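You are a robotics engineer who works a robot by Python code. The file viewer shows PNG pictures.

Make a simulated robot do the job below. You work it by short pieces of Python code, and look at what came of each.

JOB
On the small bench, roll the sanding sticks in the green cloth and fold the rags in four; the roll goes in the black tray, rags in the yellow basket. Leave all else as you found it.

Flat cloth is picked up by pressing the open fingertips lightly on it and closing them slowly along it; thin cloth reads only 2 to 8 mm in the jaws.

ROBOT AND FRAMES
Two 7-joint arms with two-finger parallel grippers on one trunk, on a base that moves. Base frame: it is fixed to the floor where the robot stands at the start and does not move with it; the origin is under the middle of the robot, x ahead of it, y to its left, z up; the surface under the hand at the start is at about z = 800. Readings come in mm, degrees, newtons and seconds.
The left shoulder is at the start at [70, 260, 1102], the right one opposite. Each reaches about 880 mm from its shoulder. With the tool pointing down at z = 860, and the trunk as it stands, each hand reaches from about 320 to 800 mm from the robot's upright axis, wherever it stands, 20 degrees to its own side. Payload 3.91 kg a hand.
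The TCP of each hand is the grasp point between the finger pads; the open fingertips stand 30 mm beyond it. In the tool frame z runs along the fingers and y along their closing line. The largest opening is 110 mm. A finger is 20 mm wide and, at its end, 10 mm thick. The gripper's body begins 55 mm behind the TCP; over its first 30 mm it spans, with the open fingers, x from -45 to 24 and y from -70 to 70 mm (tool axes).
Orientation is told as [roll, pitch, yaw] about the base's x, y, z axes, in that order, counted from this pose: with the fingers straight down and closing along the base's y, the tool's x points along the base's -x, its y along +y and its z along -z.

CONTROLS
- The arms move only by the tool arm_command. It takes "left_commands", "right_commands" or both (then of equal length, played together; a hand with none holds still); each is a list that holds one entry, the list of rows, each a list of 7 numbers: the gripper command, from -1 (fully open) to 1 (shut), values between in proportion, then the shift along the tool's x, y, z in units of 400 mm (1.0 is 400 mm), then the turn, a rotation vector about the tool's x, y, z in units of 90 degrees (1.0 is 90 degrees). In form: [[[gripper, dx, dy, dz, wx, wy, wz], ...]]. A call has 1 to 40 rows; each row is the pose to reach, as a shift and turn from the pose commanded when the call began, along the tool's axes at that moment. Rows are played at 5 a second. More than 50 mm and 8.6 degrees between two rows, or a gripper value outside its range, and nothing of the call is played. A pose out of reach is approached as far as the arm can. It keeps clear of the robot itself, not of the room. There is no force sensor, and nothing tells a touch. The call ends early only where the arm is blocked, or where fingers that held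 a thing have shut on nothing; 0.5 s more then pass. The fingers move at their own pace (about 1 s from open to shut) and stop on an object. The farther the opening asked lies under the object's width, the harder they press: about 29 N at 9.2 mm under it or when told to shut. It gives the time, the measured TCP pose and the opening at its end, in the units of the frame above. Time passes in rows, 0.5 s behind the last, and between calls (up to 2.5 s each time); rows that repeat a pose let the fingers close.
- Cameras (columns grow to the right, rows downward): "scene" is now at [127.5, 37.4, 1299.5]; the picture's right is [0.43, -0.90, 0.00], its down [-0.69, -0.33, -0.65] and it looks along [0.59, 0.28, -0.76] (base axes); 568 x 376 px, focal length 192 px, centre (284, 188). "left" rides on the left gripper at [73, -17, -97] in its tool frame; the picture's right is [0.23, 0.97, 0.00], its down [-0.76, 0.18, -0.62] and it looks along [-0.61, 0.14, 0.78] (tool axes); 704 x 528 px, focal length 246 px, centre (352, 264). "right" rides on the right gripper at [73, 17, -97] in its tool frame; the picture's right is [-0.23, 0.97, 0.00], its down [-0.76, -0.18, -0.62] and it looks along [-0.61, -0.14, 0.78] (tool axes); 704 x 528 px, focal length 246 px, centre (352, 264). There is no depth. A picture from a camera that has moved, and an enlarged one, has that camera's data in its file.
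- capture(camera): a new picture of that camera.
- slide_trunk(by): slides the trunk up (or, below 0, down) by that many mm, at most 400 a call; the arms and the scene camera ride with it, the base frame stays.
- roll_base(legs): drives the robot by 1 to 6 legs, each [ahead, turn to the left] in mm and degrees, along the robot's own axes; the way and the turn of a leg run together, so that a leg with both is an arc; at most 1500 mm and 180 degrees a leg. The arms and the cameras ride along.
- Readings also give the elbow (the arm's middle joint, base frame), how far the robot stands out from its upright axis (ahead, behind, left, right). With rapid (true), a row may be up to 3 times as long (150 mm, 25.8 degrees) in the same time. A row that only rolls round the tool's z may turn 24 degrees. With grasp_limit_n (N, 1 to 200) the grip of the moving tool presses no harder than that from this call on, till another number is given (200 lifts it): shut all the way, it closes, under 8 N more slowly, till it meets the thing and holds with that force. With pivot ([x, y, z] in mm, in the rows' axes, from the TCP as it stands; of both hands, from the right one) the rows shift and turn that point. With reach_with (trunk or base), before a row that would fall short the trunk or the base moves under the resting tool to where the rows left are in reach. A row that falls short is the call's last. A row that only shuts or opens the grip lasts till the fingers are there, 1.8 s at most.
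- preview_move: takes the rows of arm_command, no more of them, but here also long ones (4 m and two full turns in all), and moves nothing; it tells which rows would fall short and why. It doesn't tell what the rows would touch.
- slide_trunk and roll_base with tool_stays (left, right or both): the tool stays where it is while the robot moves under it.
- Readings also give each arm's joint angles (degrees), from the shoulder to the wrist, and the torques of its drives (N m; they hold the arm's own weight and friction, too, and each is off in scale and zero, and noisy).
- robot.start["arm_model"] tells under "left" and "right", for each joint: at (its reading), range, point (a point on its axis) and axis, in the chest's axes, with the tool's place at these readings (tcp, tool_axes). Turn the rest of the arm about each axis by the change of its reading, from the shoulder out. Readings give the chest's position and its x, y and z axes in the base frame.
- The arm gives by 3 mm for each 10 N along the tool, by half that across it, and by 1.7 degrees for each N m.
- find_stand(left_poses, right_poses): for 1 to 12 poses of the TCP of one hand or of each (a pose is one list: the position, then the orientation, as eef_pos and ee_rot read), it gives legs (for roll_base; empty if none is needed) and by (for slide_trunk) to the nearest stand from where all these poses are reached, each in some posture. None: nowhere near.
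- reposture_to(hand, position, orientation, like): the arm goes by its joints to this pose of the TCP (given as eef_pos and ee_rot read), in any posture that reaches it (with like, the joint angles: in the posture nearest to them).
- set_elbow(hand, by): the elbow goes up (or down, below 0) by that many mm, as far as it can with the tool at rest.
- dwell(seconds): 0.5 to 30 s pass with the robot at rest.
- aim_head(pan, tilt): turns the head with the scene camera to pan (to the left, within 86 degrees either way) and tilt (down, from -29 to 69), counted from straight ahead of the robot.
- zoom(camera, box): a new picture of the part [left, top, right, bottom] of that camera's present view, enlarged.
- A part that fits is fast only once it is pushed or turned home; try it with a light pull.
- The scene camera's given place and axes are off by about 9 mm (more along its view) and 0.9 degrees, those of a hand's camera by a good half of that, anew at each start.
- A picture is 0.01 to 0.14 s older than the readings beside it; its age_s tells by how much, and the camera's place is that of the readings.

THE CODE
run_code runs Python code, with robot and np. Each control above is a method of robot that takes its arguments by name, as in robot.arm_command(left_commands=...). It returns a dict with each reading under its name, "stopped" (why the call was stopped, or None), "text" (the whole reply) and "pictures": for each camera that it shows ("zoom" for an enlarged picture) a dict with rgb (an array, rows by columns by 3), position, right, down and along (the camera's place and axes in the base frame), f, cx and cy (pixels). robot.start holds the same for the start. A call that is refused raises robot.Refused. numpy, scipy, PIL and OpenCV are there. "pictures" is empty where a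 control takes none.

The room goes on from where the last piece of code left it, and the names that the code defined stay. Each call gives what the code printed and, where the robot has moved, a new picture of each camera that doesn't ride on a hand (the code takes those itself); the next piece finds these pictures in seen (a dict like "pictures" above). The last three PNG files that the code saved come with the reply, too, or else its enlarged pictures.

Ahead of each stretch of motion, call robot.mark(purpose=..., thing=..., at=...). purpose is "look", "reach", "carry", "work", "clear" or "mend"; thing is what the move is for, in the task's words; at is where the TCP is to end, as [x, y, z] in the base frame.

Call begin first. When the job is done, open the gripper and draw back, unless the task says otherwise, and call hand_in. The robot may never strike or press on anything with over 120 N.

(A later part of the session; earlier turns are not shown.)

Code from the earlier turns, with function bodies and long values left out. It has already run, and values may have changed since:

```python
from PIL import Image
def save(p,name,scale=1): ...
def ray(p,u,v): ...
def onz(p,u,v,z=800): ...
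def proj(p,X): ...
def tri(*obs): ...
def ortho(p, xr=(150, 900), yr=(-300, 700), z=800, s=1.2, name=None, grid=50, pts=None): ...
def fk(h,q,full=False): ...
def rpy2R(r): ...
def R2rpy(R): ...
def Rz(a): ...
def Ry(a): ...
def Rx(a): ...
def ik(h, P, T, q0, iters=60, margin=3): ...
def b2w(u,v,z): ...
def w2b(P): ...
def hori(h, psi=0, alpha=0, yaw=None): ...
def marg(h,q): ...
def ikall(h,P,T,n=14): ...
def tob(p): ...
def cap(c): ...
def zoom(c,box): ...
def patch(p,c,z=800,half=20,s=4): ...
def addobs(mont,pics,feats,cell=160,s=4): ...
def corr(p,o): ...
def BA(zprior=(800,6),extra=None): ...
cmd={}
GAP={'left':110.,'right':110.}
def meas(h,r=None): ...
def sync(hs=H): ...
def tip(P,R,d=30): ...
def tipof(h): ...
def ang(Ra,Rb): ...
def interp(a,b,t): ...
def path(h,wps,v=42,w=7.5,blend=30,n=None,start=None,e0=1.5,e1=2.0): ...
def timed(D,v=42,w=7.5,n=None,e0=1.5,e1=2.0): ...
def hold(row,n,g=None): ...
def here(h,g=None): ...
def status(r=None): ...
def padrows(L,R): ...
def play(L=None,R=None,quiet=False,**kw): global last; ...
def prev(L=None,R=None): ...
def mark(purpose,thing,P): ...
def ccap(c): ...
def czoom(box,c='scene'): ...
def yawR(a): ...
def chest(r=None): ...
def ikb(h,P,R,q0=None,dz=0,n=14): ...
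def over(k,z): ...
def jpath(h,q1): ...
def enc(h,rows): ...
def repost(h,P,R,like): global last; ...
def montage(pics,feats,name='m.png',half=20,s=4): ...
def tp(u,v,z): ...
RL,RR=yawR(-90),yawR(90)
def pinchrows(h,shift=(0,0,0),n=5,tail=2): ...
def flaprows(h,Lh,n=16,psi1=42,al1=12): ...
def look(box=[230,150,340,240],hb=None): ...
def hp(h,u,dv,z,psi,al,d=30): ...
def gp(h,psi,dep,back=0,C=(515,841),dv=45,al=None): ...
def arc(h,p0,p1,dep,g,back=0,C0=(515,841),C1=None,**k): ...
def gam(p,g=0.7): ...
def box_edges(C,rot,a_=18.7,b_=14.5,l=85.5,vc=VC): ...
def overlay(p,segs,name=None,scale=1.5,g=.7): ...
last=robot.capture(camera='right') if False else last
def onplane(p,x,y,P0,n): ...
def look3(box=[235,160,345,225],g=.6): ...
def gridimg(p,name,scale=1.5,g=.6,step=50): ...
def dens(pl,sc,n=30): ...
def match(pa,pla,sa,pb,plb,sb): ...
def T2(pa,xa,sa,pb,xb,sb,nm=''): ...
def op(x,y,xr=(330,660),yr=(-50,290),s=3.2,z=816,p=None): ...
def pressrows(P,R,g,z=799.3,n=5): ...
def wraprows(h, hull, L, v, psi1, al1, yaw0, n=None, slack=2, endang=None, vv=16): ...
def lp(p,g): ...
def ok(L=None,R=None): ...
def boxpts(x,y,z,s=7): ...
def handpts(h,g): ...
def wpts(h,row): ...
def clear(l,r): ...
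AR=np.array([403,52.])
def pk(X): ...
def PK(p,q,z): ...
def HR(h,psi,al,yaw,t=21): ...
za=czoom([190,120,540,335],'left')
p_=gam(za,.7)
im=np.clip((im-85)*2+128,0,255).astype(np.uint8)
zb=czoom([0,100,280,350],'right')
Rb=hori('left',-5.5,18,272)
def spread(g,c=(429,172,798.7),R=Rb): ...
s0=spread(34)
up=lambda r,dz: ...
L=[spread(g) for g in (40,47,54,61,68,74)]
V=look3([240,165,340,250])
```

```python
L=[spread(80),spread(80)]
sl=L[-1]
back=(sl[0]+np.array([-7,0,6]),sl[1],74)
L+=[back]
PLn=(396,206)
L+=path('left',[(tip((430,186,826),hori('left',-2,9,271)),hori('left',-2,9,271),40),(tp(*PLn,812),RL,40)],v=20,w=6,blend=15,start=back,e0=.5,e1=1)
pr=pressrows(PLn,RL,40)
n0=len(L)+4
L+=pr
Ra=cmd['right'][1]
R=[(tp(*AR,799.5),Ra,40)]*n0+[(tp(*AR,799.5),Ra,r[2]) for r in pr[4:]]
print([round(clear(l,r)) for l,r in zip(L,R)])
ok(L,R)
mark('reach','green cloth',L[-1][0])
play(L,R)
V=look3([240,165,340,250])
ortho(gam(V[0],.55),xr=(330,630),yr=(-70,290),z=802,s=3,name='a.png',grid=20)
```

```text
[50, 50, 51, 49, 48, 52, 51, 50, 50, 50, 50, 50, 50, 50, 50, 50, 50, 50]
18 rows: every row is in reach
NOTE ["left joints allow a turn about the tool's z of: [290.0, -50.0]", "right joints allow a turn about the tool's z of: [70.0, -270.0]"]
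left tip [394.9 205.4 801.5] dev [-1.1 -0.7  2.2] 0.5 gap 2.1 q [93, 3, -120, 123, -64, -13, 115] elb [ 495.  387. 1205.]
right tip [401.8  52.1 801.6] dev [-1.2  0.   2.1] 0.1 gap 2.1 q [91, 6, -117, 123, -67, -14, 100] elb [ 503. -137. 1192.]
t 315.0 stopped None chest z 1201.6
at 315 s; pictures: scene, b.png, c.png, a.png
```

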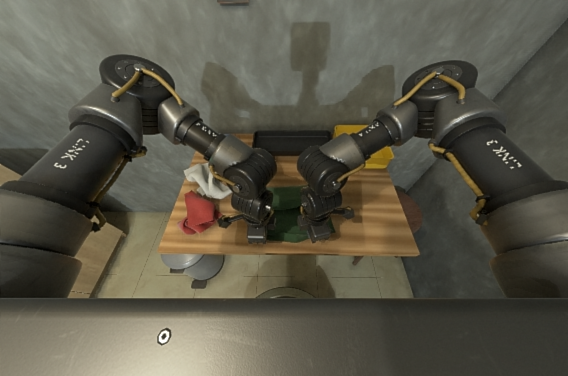

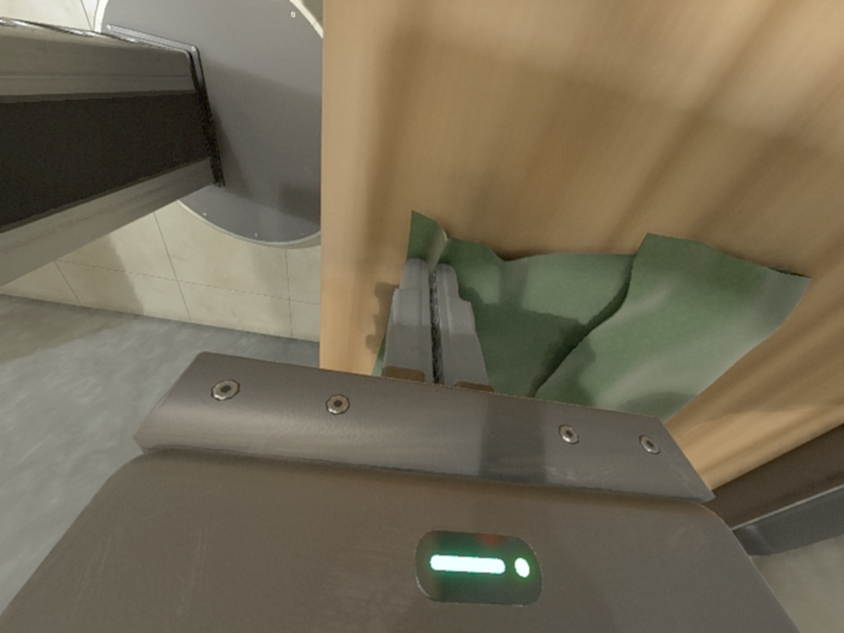

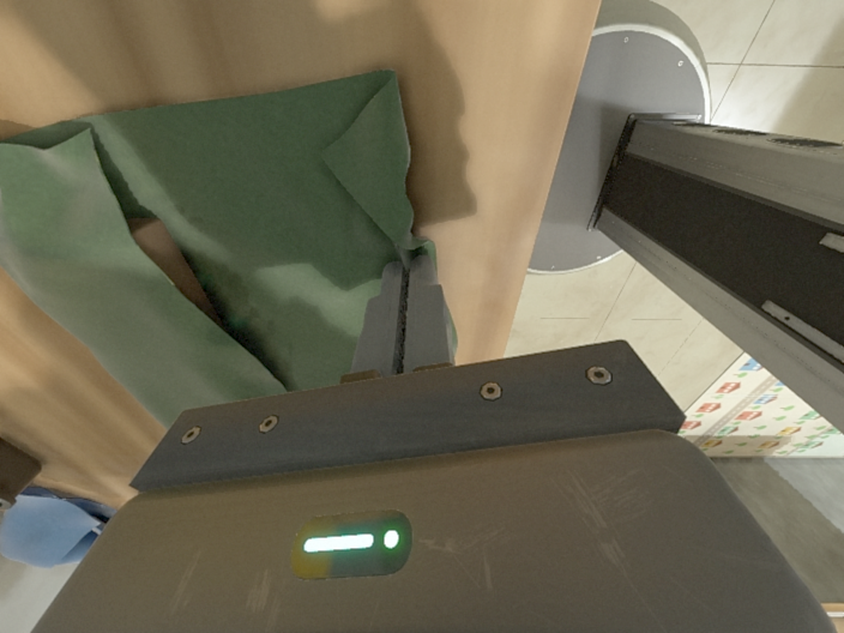

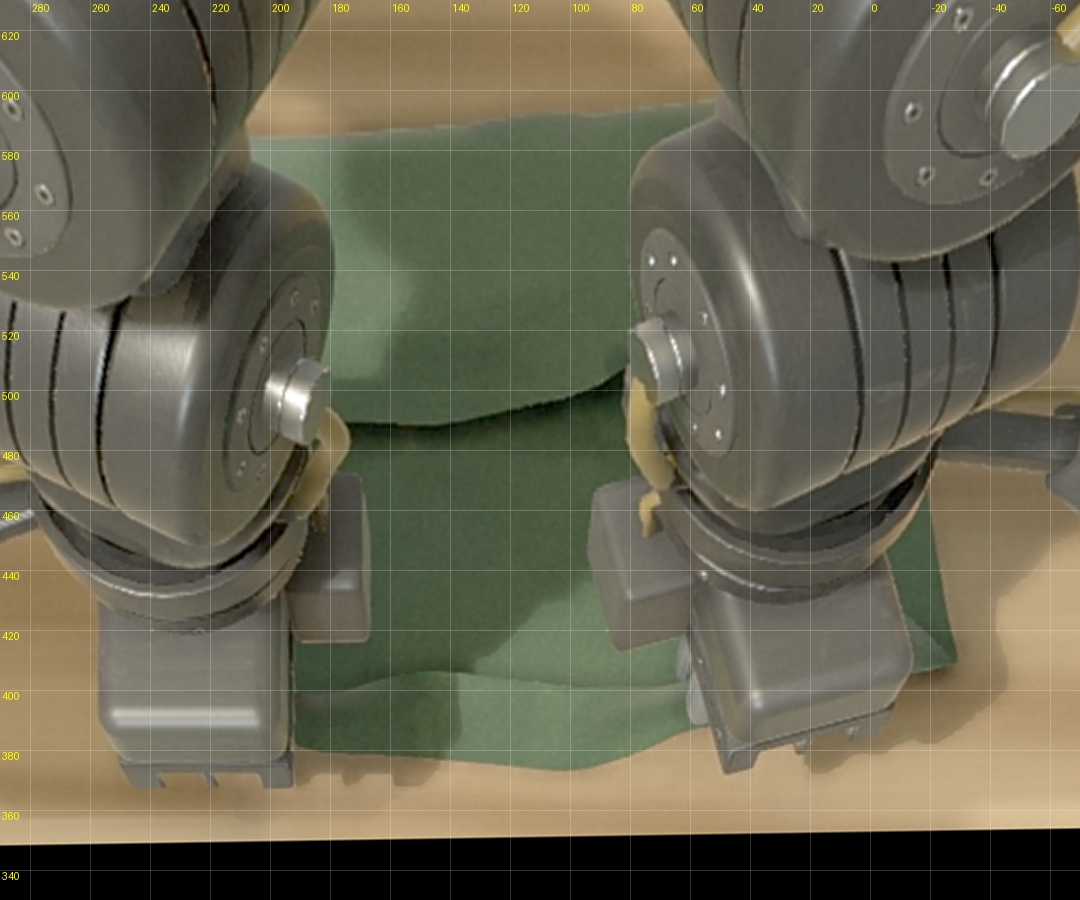

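```python
print([onz(V[2],x/1.2,y/1.2,801.6).round(1).tolist() for x,y in [(160,221),(190,262),(205,292)]])
print([onz(V[1],x/1.2,y/1.2,808).round(1).tolist() for x,y in [(808,277),(740,355),(680,412)]])
def wr(h,u0,v0,v1,y0,y1):
    pts=[(0.0,803.5,0,0),(.06,830,1,1),(.22,866,4,3),(.48,891,9,5),(.70,886,15,7),(.86,861,20,8),(.935,838,24,8),(1.0,829,26,8)]
    ue=593 if h=='left' else 600
    W=[]
    for k,z,ps,al in pts[1:]:
        R_=hori(h,ps,al,y0+(y1-y0)*min(1,k*1.5));W.append((tip((u0+(ue-u0)*k,v0+(v1-v0)*k,z),R_),R_,0))
    return W
WL=wr('left',396,206,214,270,273);WR=wr('right',403,52,62,105,97)
L=path('left',WL,v=20,w=6,blend=14,e1=3,n=18);R=path('right',WR,v=20,w=6,blend=14,e1=3,n=18)
print([round(clear(l,r)) for l,r in zip(L,R)])
print([(r[0]+r[1][:,2]*30).round().tolist() for r in L])
ok(L,R)
```

```text
[[517.2, 27.5, 801.6], [513.2, 48.2, 801.6], [513.4, 66.2, 801.6]]
[[576.1, 250.3, 808.0], [591.0, 197.9, 808.0], [599.7, 139.4, 808.0]]
[51, 54, 57, 60, 64, 67, 69, 71, 73, 75, 78, 80, 81, 82, 82, 82, 82, 81]
[[398.0, 206.0, 805.0], [404.0, 206.0, 819.0], [412.0, 207.0, 834.0], [423.0, 207.0, 847.0], [435.0, 208.0, 860.0], [448.0, 208.0, 870.0], [463.0, 209.0, 878.0], [478.0, 209.0, 885.0], [494.0, 210.0, 890.0], [510.0, 211.0, 889.0], [526.0, 211.0, 887.0], [541.0, 212.0, 880.0], [554.0, 212.0, 870.0], [566.0, 213.0, 859.0], [575.0, 213.0, 846.0], [584.0, 214.0, 835.0], [591.0, 214.0, 831.0], [593.0, 214.0, 829.0]]
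18 rows: every row is in reach
at 315 s; pictures: scene
```

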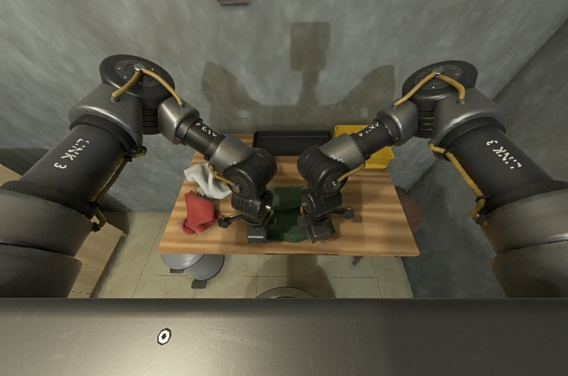

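```python
def wr(h,u0,v0,v1,y0,y1,ue):
    pts=[(.06,830,1,1),(.22,866,4,3),(.48,891,9,5),(.70,886,15,7),(.86,861,20,8),(.935,838,24,8),(1.0,829.5,26,8)]
    W=[]
    for k,z,ps,al in pts:
        R_=hori(h,ps,al,y0+(y1-y0)*min(1,k*1.5));W.append((tip((u0+(ue-u0)*k,v0+(v1-v0)*k,z),R_),R_,0))
    return W
L=path('left',wr('left',396,206,215,270,273,590),v=20,w=6,blend=14,e1=3,n=18);R=path('right',wr('right',403,52,61,105,97,603),v=20,w=6,blend=14,e1=3,n=18)
ok(L,R)
mark('work','green cloth',L[-1][0])
play(L,R)
V=look3([240,155,340,240])
```

```text
18 rows: every row is in reach
NOTE ["left joints allow a turn about the tool's z of: [250.0, -130.0]", "right joints allow a turn about the tool's z of: [140.0, -240.0]"]
left tip [589.3 213.5 830. ] dev [-0.8 -1.6  0.6] 0.3 gap 1.9 q [94, -4, -133, 54, -61, 54, 64] elb [ 493.  349. 1201.]
right tip [602.5  60.5 829.4] dev [-0.7 -0.5 -0. ] 0.4 gap 2.1 q [91, -5, -132, 46, -66, 55, 49] elb [ 499.  -70. 1188.]
t 318.9 stopped None chest z 1199.3
at 319 s; pictures: scene, a.png, b.png, c.png
```

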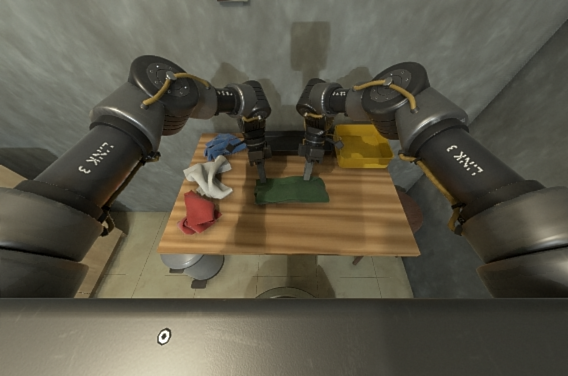

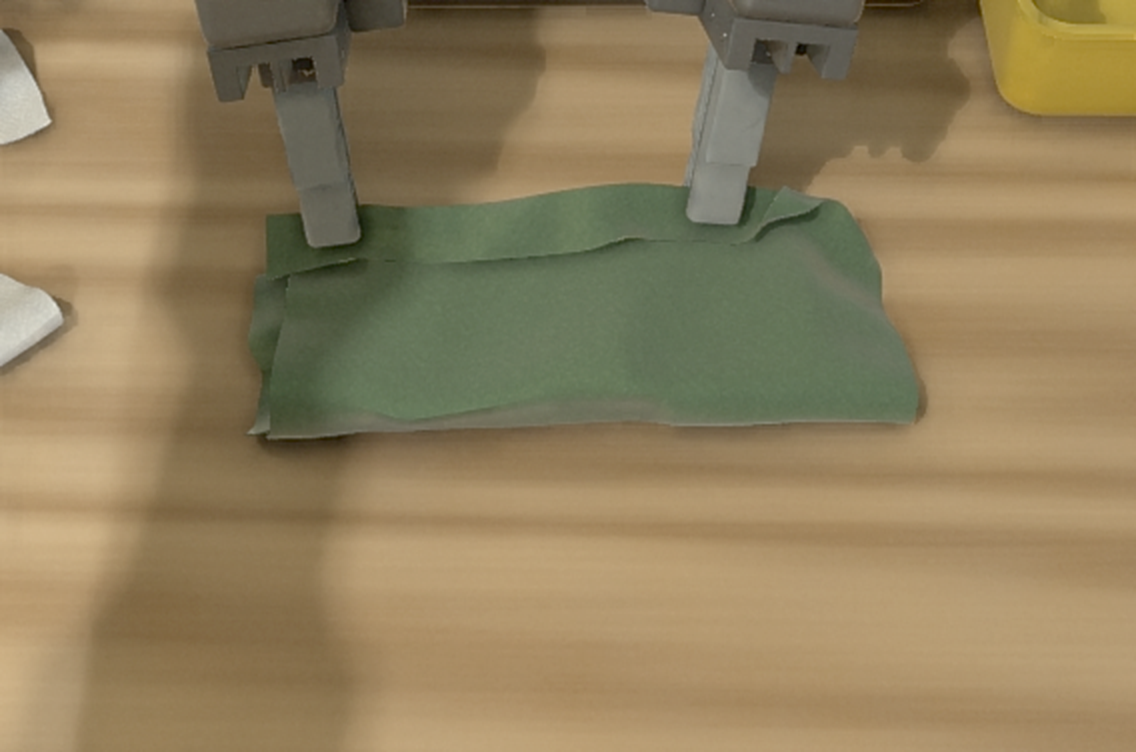

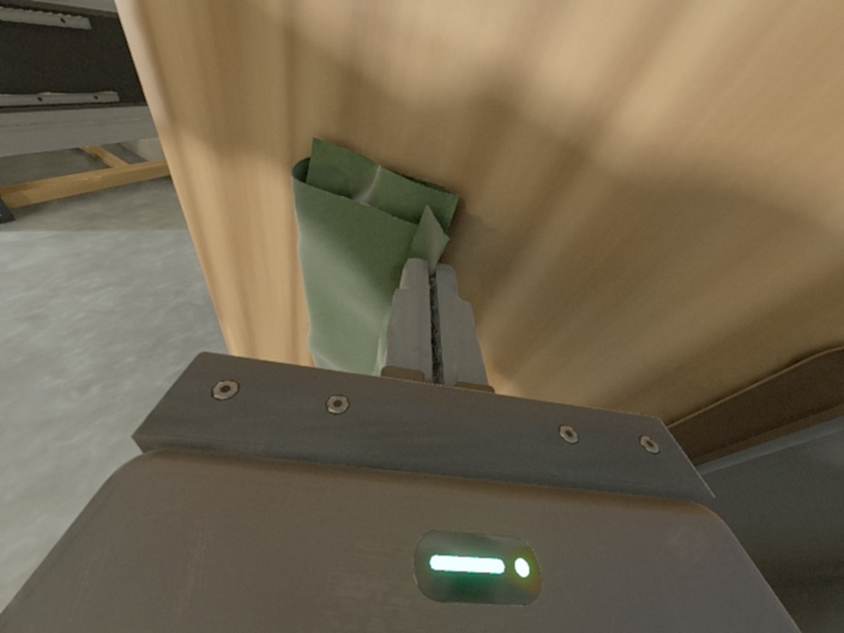

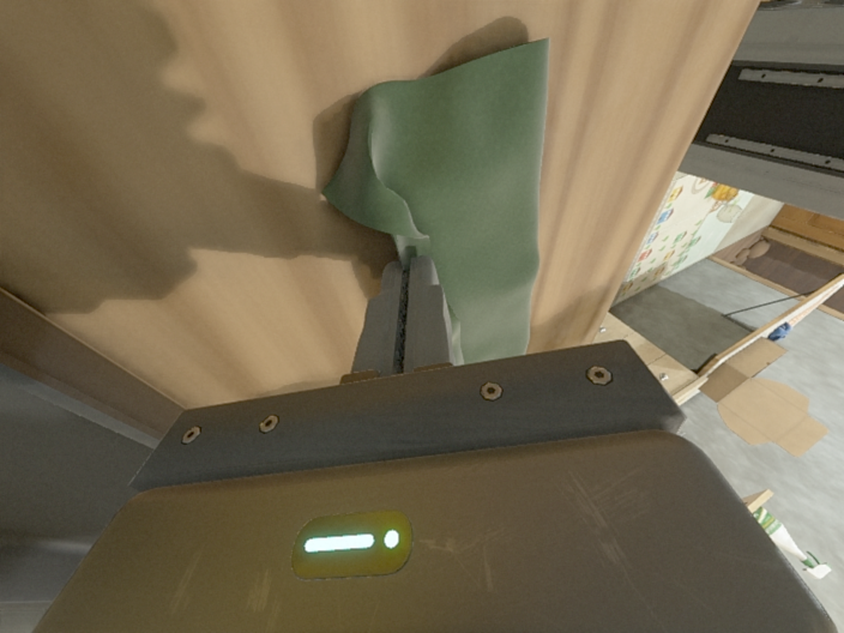

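```python
print('near',[onz(V[0],x/2,y/2,806).round(1).tolist() for x,y in [(270,438),(420,430),(600,423),(750,424),(914,421)]])
print('near ridge',[onz(V[0],x/2,y/2,820).round(1).tolist() for x,y in [(350,410),(420,416),(600,393),(700,408)]])
print('hem edge',[onz(V[0],x/2,y/2,827).round(1).tolist() for x,y in [(270,277),(420,263),(630,238),(750,238)]])
print('far',[onz(V[0],x/2,y/2,830).round(1).tolist() for x,y in [(268,215),(420,208),(630,183),(760,187)]])
T2(V[0],(249,434),2,V[1],(314,138),1.2,'flap corner')
T2(V[0],(270,438),2,V[1],(292,172),1.2,'near-left fold')
T2(V[0],(256,277),2,V[1],(459,197),1.2,'F left')
T2(V[0],(914,421),2,V[2],(549,39),1.2,'near-right fold')
print([onz(V[2],x/1.2,y/1.2,812).round(1).tolist() for x,y in [(545,150),(538,260),(528,340)]])
za=czoom([220,95,420,315],'left');save(gam(za,.5),'a.png',1.6)
```

```text
near [[506.0, 236.3, 806.0], [510.5, 177.1, 806.0], [514.6, 105.7, 806.0], [515.0, 46.2, 806.0], [517.2, -18.8, 806.0]]
near ridge [[511.0, 203.7, 820.0], [508.7, 176.2, 820.0], [520.1, 106.1, 820.0], [513.7, 67.2, 820.0]]
hem edge [[569.1, 239.9, 827.0], [576.9, 179.2, 827.0], [590.6, 93.2, 827.0], [591.2, 43.8, 827.0]]
far [[598.4, 243.3, 830.0], [602.8, 180.4, 830.0], [617.1, 92.9, 830.0], [615.6, 38.5, 830.0]]
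flap corner [502.3 243.5 815.1] 0.6
near-left fold [496.3 229.8 826.1] 3.2
F left [583.3 249.  807.4] 0.9
near-right fold [514.8 -17.5 810.2] 0.3
[[507.7, 28.5, 812.0], [495.4, 107.3, 812.0], [485.8, 209.7, 812.0]]
at 319 s; pictures: a.png
```

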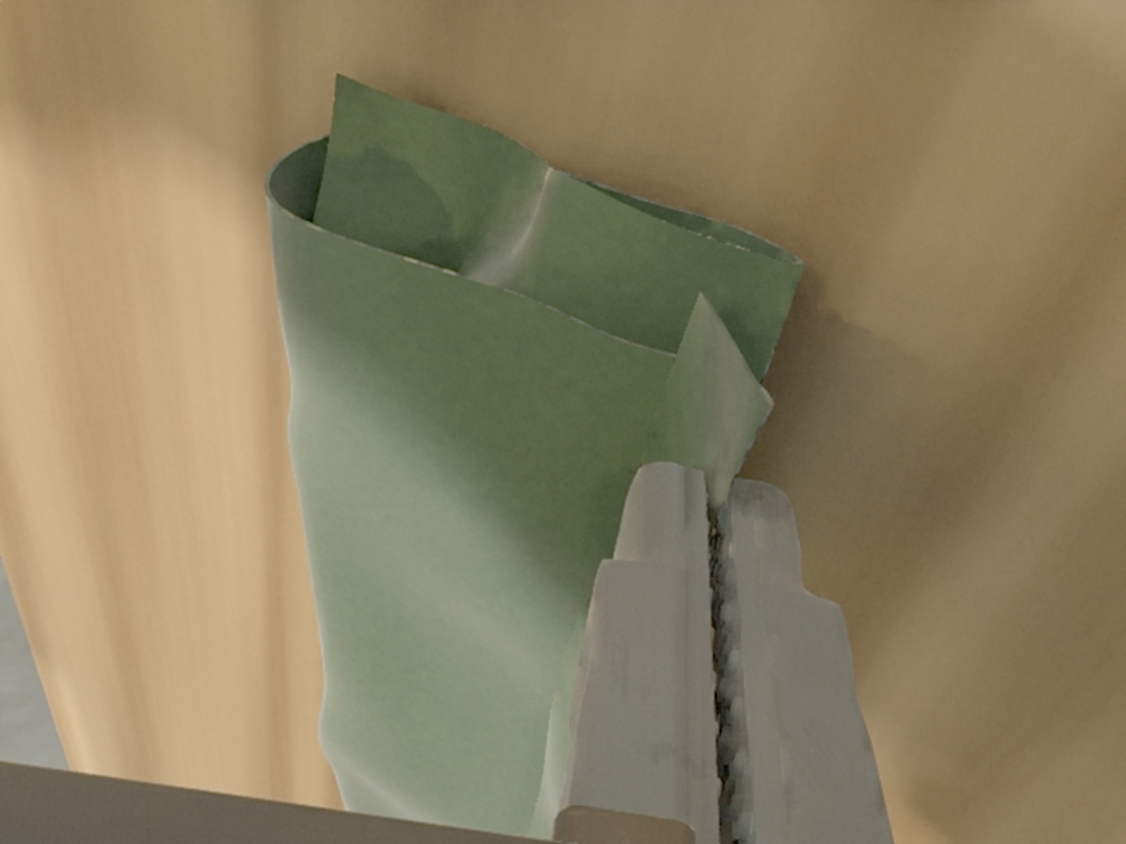

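```python
def rel(h,P,yaw):
    P0,R0_=cmd[h];R_=hori(h,-10,8,yaw)
    return hold((P0,R0_,0),1,30)+path(h,[(tip(P,R_),R_,44)],v=20,w=7.5,start=(P0,R0_,30),n=6)
L=rel('left',(584,210,843),273);R=rel('right',(600,66,843),95)
ok(L,R)
mark('clear','green cloth',L[-1][0])
play(L,R)
V=look3([245,160,335,220])
```

```text
8 rows: every row is in reach
NOTE ["left joints allow a turn about the tool's z of: [270.0, -90.0]", "right joints allow a turn about the tool's z of: [100.0, -260.0]"]
left tip [583.5 208.7 843.5] dev [-0.5 -1.2  0.4] 0.3 gap 44.0 q [98, 13, -118, 100, -54, -6, 87] elb [ 488.  454. 1238.]
right tip [599.8  65.8 842.7] dev [-0.2 -0.4 -0.4] 0.4 gap 44.2 q [95, 14, -113, 97, -58, -7, 77] elb [ 499. -188. 1220.]
t 321.5 stopped None chest z 1202.6
at 321 s; pictures: scene, a.png, b.png, c.png
```

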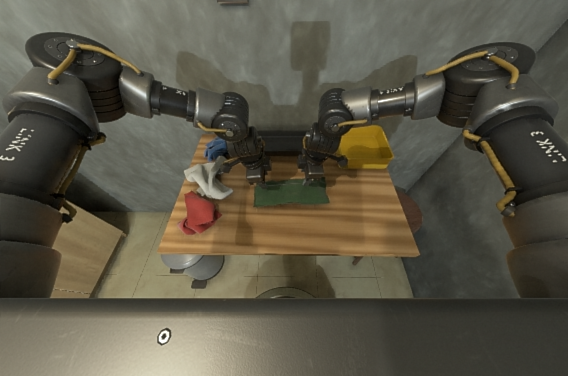

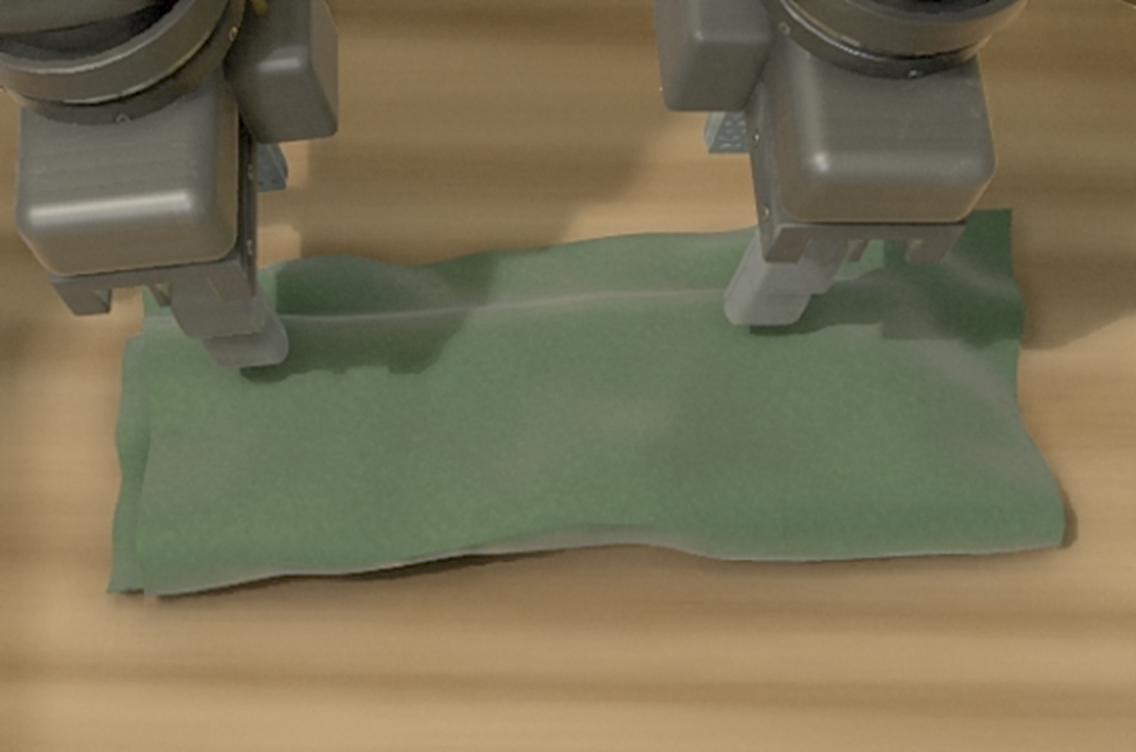

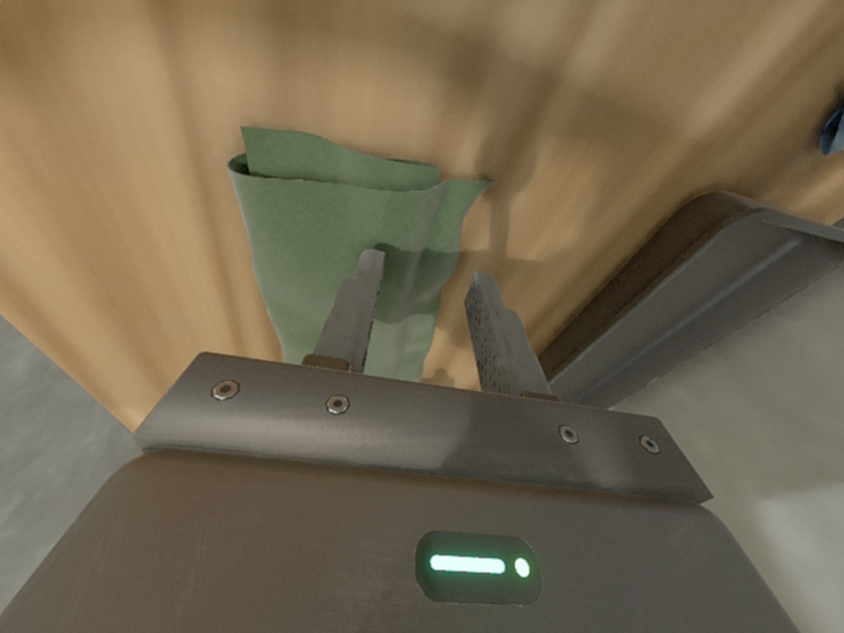

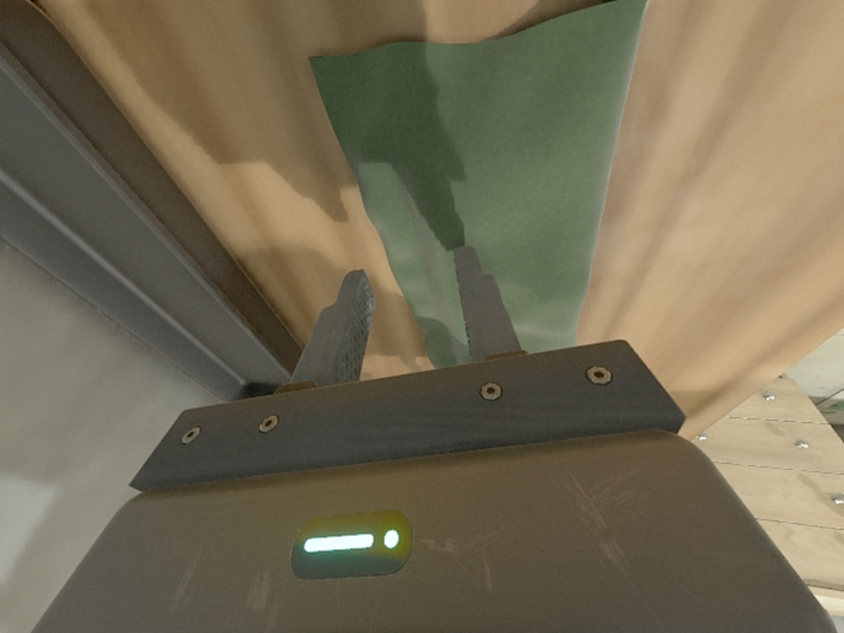

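```python
S=V[0]
print('near',[onz(S,x/2,y/2,808).round(1).tolist() for x,y in [(150,596),(300,575),(470,553),(630,544),(780,561),(1060,545)]])
print('far ridge',[onz(S,x/2,y/2,820).round(1).tolist() for x,y in [(150,322),(330,317),(480,305),(600,296),(720,290)]])
print('tail edge',[onz(S,x/2,y/2,802).round(1).tolist() for x,y in [(143,286),(330,256),(420,267),(620,236),(750,228),(1011,209)]])
print('L near',[onz(V[1],x/1.2,y/1.2,812).round(1).tolist() for x,y in [(228,168),(255,265),(282,355)]])
print('R near',[onz(V[2],x/1.2,y/1.2,812).round(1).tolist() for x,y in [(645,5),(612,170),(590,280),(577,340)]])
print(last['text'])
zt=czoom([235,115,405,185]);save(gam(zt,.5),'a.png',2)
```

```text
near [[494.7, 234.2, 808.0], [501.9, 193.1, 808.0], [509.6, 145.9, 808.0], [513.1, 101.1, 808.0], [508.2, 59.4, 808.0], [514.4, -19.1, 808.0]]
far ridge [[579.1, 241.1, 820.0], [581.6, 188.5, 820.0], [586.5, 144.6, 820.0], [590.2, 109.4, 820.0], [592.8, 74.0, 820.0]]
tail edge [[605.3, 248.1, 802.0], [617.4, 191.7, 802.0], [613.5, 163.8, 802.0], [626.2, 102.4, 802.0], [629.8, 62.1, 802.0], [638.2, -19.3, 802.0]]
L near [[489.4, 229.5, 812.0], [494.0, 175.5, 812.0], [503.2, 85.2, 812.0]]
R near [[514.0, -17.0, 812.0], [509.0, 34.5, 812.0], [502.7, 98.0, 812.0], [497.8, 155.0, 812.0]]
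t: 321.5
left_eef_pos: [519.1, 332.2, 872.7]
left_ee_rot: [9.7, -8.5, -76.3]
left_finger_gap: 44.0
left_joint angles: [97.7, 13.1, -117.9, 100.5, -54.0, -6.4, 86.9]
left_joint torques: [20.47, -0.04, 8.7, 0.56, 0.54, -0.16, 0.11]
left_elbow: [379.0, 548.0, 1238.0]
right_eef_pos: [567.6, 187.7, 871.9]
right_ee_rot: [-10.7, -7.3, 108.6]
right_finger_gap: 44.2
right_joint angles: [94.6, 13.9, -113.0, 96.7, -58.3, -7.0, 77.3]
right_joint torques: [22.52, -0.26, 7.58, -0.37, 0.34, -0.21, 0.21]
right_elbow: [528.0, -76.0, 1220.0]
left joints allow a turn about the tool's z of: [270.0, -90.0]
right joints allow a turn about the tool's z of: [100.0, -260.0]
trunk travel left (down, up): [-712.0, 228.0]
robot x, y, heading: [19.0, 134.0, 13.4]
stands out: [590.0, 280.0, 390.0, 390.0]
chest position: [21.2, 135.7, 1202.6]
chest axes: [[0.9729, 0.2311, -0.0003], [-0.2311, 0.9729, -0.0003], [0.0002, 0.0004, 1.0]]
head pan, tilt: [0.0, 55.1]
at 321 s; pictures: a.png
```

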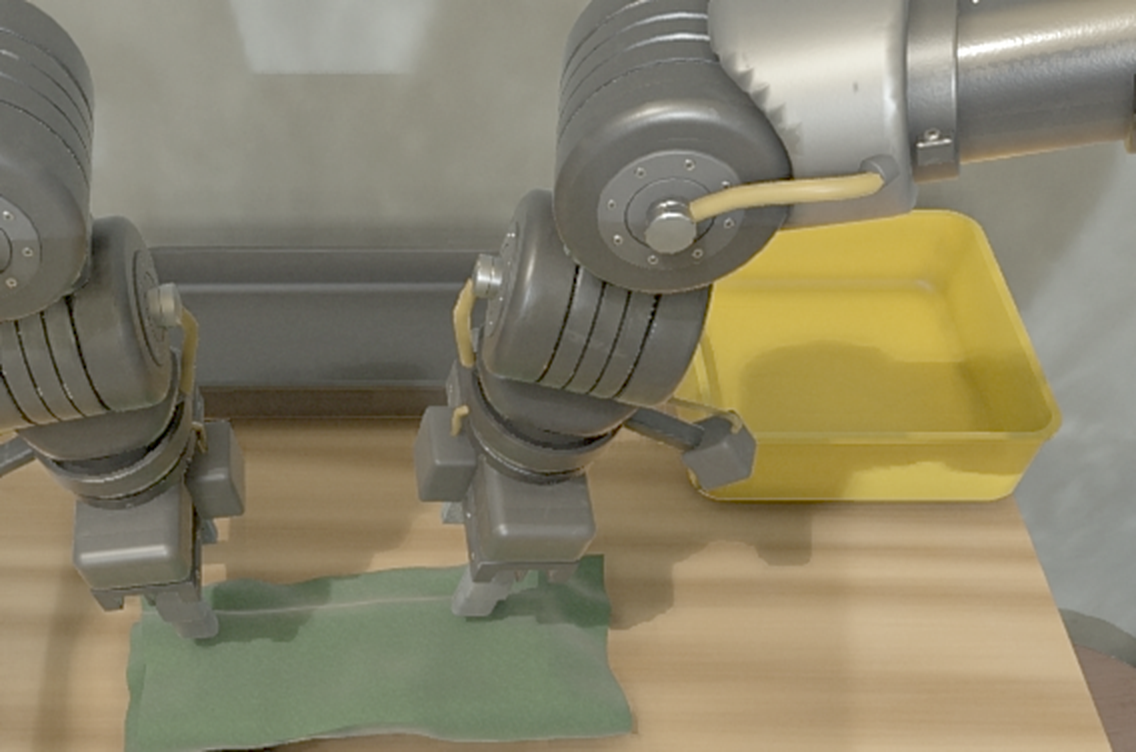

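```python
from scipy.spatial.transform import Rotation as Rot
S=ccap('scene');save(gam(S,.6),'a.png',2)
zf=czoom([150,235,430,300]);save(gam(zf,.6),'b.png',2)
ortho(gam(S,.6),xr=(200,700),yr=(-500,700),z=0,s=1,name='c.png',grid=100)
print('tray',[onz(zt,x/2,y/2,z).round(1).tolist() for x,y,z in [(320,418,800.3),(320,387,832),(320,248,832),(320,284,803)]])
```

```text
tray [[747.2, 148.7, 800.3], [742.7, 148.2, 832.0], [872.9, 151.0, 832.0], [871.1, 151.3, 803.0]]
at 321 s; pictures: a.png, b.png, c.png
```

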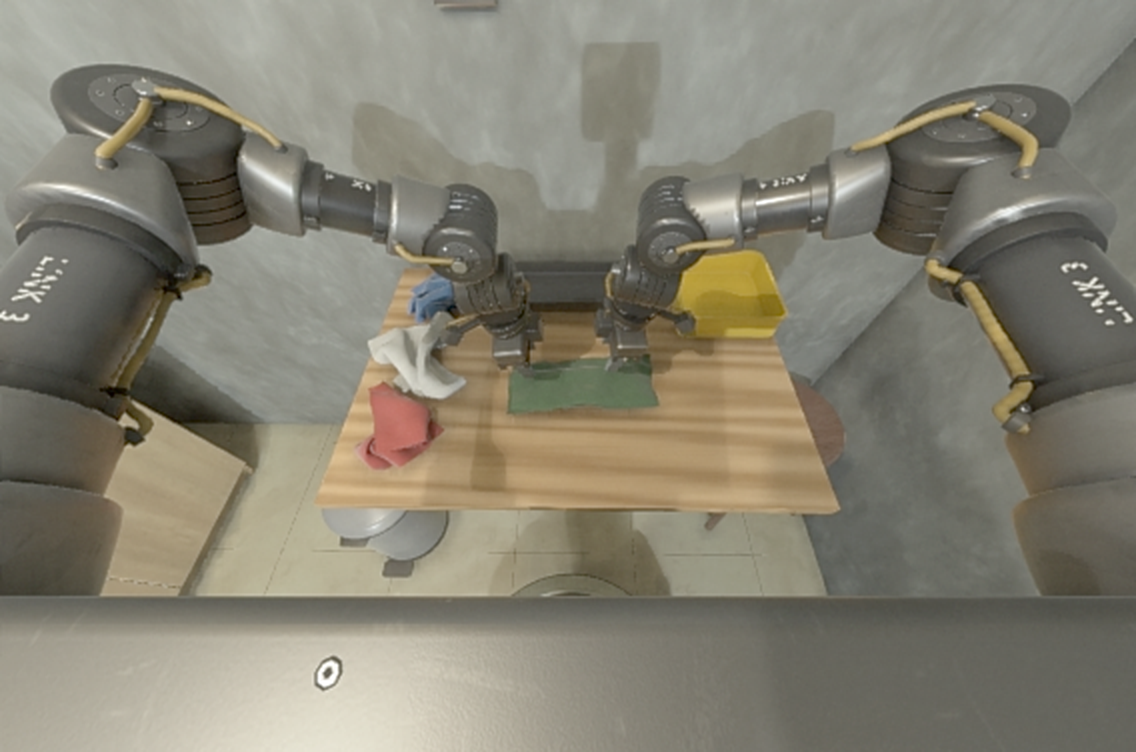

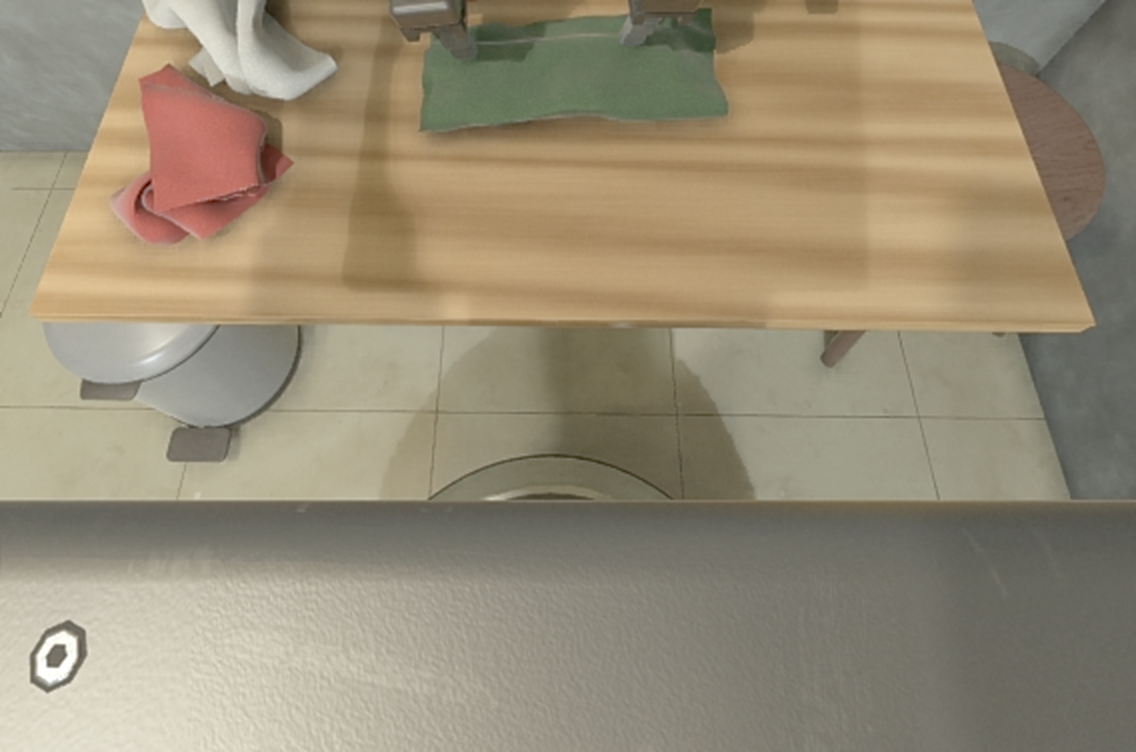

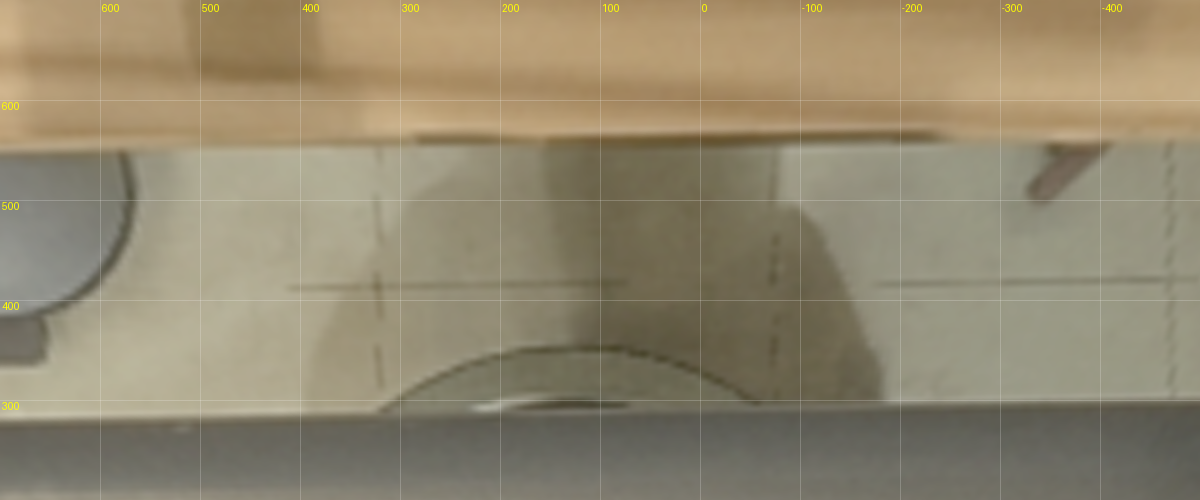

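```python
for du in (110,130,150):
    Lp=[(tip((816-du,156,z),hori('left',0,10,270)),hori('left',0,10,270),70) for z in (880,807)]
    Rp_=[(tip((816-du,62,z),hori('right',0,10,90)),hori('right',0,10,90),70) for z in (880,807)]
    print(du,end=' ');prev(Lp,Rp_)
RgL=Rz(5)@hori('left',0,10,270);RgR=Rz(5)@hori('right',0,10,90)
f5=np.array([np.cos(np.radians(5)),np.sin(np.radians(5)),0])
def gr(h,c,R_):
    c=np.array([*c,0.]);Z=lambda z:np.array([0,0,z])
    r=path(h,[(tip(c+Z(842),R_),R_,104),(tip(c+Z(804.8),R_),R_,104)],v=16,w=6,blend=12,n=9)
    r+=[(tip(c+d*f5+Z(z),R_),R_,g) for d,z,g in [(3,805.2,98),(6,806,92),(3,806,86),(0,806,80),(-3,806,74),(-3.5,806,64),(-3.5,806,54),(-3.5,806,50)]]
    return r
L=gr('left',(548,182),RgL);R=gr('right',(556,89),RgR)
print([round(clear(l,r)) for l,r in zip(L,R)])
ok(L,R)
```

```text
110 2 rows: every row is in reach
130 2 rows: every row is in reach
150 2 rows: every row is in reach
[71, 61, 50, 40, 31, 30, 30, 30, 30, 30, 30, 30, 30, 30, 30, 30, 30]
17 rows: every row is in reach
at 321 s; pictures: scene
```

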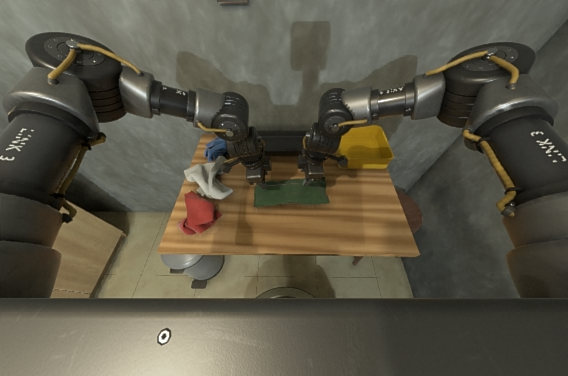

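```python
mark('reach','roll',L[-1][0])
play(L,R,grasp_limit_n=11)
V=look3([245,160,335,220])
```

```text
STOPPED t: 327.2
left_eef_pos: [490.8, 297.8, 837.0]
left_ee_rot: [-0.1, -9.9, -72.8]
left_finger_gap: 63.8
left_joint angles: [92.5, 10.2, -117.0, 96.8, -53.4, -0.5, 89.6]
left_joint torques: [20.11, 1.55, 8.48, 1.21, 0.44, -0.13, 0.17]
left_elbow: [387.0, 531.0, 1205.0]
right_eef_pos: [521.7, 200.5, 837.2]
right_ee_rot: [0.0, -10.1, 107.3]
right_finger_gap: 63.8
right_joint angles: [89.9, 11.4, -112.6, 93.8, -57.6, 0.6, 78.0]
right_joint torques: [21.48, -0.59, 6.71, -0.2, 0.05, -0.18, 0.32]
right_elbow: [526.0, -60.0, 1190.0]
left joints allow a turn about the tool's z of: [270.0, -90.0]
right joints allow a turn about the tool's z of: [100.0, -260.0]
trunk travel left (down, up): [-713.0, 227.0]
robot x, y, heading: [19.0, 134.0, 13.4]
stands out: [560.0, 280.0, 370.0, 380.0]
chest position: [21.1, 135.4, 1202.6]
chest axes: [[0.9729, 0.2311, -0.0001], [-0.2311, 0.9729, 0.0], [0.0, 0.0001, 1.0]]
head pan, tilt: [0.0, 55.1]
stopped in row 15 (left hand): the held thing left the tool; the commanded pose is now the measured one
left tip [543.7 180.3 807.4] dev [-0.8 -1.4  1.5] 0.3 gap 63.8 q [92, 10, -117, 97, -53, 0, 90] elb [ 492.  436. 1205.]
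right tip [552.1  89.  807.7] dev [-0.4  0.3  1.7] 0.1 gap 63.8 q [90, 11, -113, 94, -58, 1, 78] elb [ 501. -172. 1190.]
t 327.2 stopped stopped in row 15 (left hand): the held thing left the tool; the commanded pose is now the measured one chest z 1202.6
Traceback (most recent call last):
  File "code146", line 2, in <module>
    play(L,R,grasp_limit_n=11)
    ~~~~^^^^^^^^^^^^^^^^^^^^^^
  File "code12", line 65, in play
    print('STOPPED',last['text']);status();raise RuntimeError('stopped')
                                           ^^^^^^^^^^^^^^^^^^^^^^^^^^^^^
RuntimeError: stopped
at 327 s; pictures: scene
```

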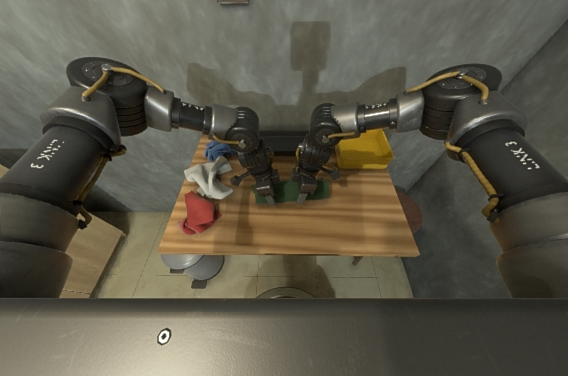

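```python
sync();GAP['left']=64;GAP['right']=64
V=look3([245,165,335,225])
```

```text
at 327 s; pictures: a.png, b.png, c.png
```

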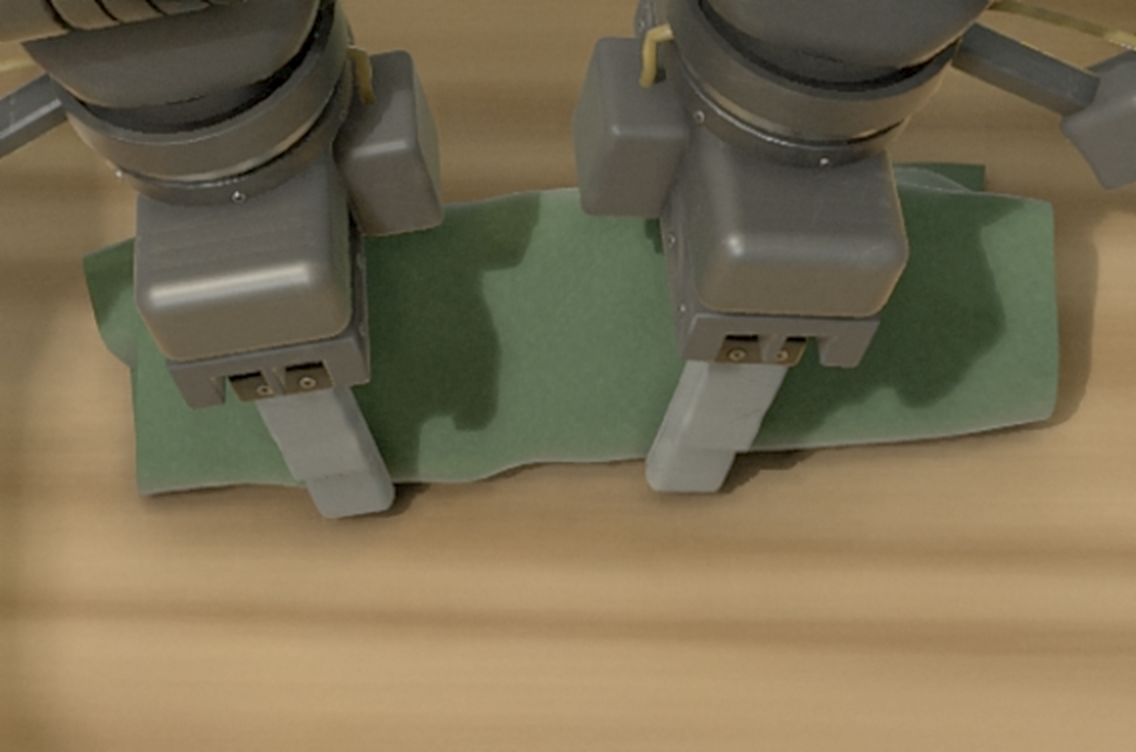

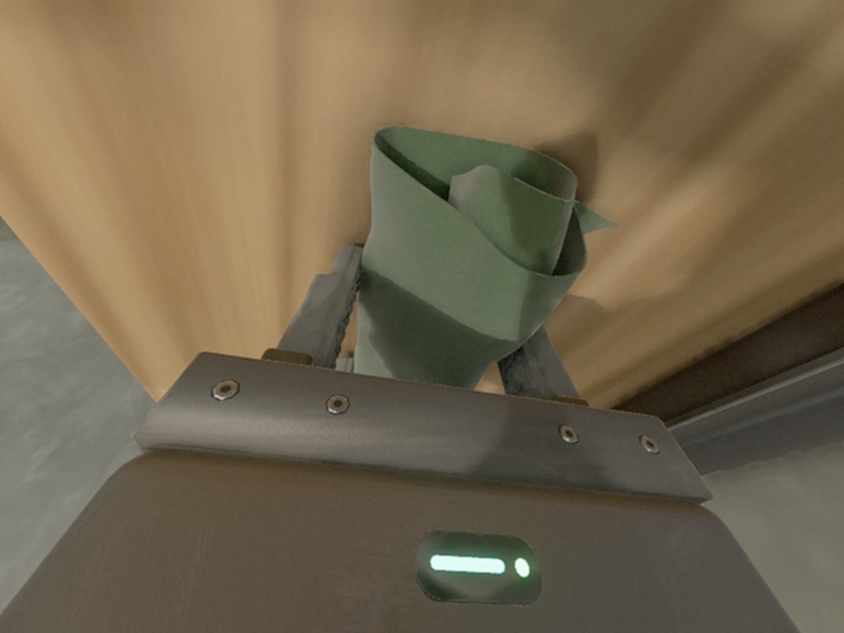

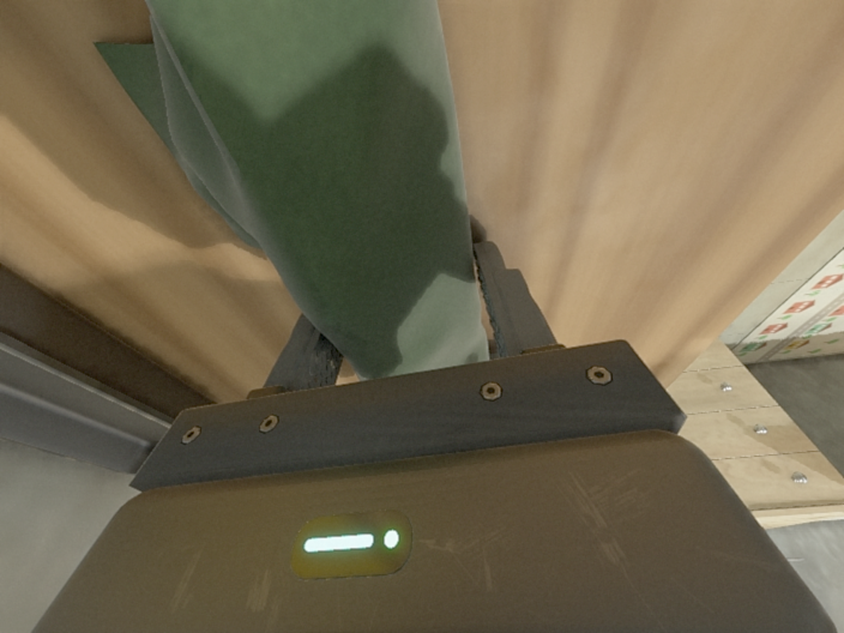

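```python
za=czoom([290,80,530,290],'left');save(gam(za,.5),'a.png',1.6)
L=[(cmd['left'][0]-[0,0,1.2],cmd['left'][1],g) for g in (57,50,42,34,30)]
R=[(cmd['right'][0]-[0,0,1.2],cmd['right'][1],g) for g in (57,50,42,34,30)]
mark('reach','roll',L[-1][0])
try: play(L,R,grasp_limit_n=11)
except RuntimeError: sync()
zb=czoom([290,80,530,290],'left');save(gam(zb,.5),'b.png',1.6)
zc=czoom([245,165,335,225]);save(gam(zc,.55),'c.png',2)
```

```text
STOPPED t: 330.3
left_eef_pos: [491.0, 298.1, 835.0]
left_ee_rot: [-0.2, -9.8, -72.7]
left_finger_gap: 40.8
left_joint angles: [92.2, 10.2, -117.0, 96.5, -53.5, -0.4, 89.4]
left_joint torques: [20.71, 0.44, 8.62, 1.1, 0.56, -0.06, 0.13]
left_elbow: [387.0, 530.0, 1203.0]
right_eef_pos: [521.8, 200.8, 836.7]
right_ee_rot: [-0.3, -10.2, 107.5]
right_finger_gap: 41.4
right_joint angles: [89.8, 11.6, -112.5, 94.0, -57.5, 0.1, 77.8]
right_joint torques: [21.85, -0.99, 6.98, -0.51, 0.16, 0.08, 0.25]
right_elbow: [527.1, -61.0, 1190.0]
left joints allow a turn about the tool's z of: [270.0, -90.0]
right joints allow a turn about the tool's z of: [100.0, -260.0]
trunk travel left (down, up): [-713.0, 227.0]
robot x, y, heading: [19.0, 134.0, 13.4]
stands out: [560.0, 280.0, 370.0, 380.0]
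chest position: [21.2, 135.4, 1202.7]
chest axes: [[0.9729, 0.2311, -0.0002], [-0.2311, 0.9729, -0.0001], [0.0002, 0.0001, 1.0]]
head pan, tilt: [0.0, 55.1]
stopped in row 3 (left hand): the held thing left the tool; the commanded pose is now the measured one
left tip [543.9 180.6 805.4] dev [ 0.3  0.3 -0.8] 0.2 gap 40.8 q [92, 10, -117, 96, -54, 0, 89] elb [ 492.  435. 1203.]
right tip [552.4  89.4 807.2] dev [0.2 0.3 0.7] 0.3 gap 41.4 q [90, 12, -112, 94, -58, 0, 78] elb [ 502. -173. 1190.]
t 330.3 stopped stopped in row 3 (left hand): the held thing left the tool; the commanded pose is now the measured one chest z 1202.7
at 330 s; pictures: scene, a.png, b.png, c.png
```

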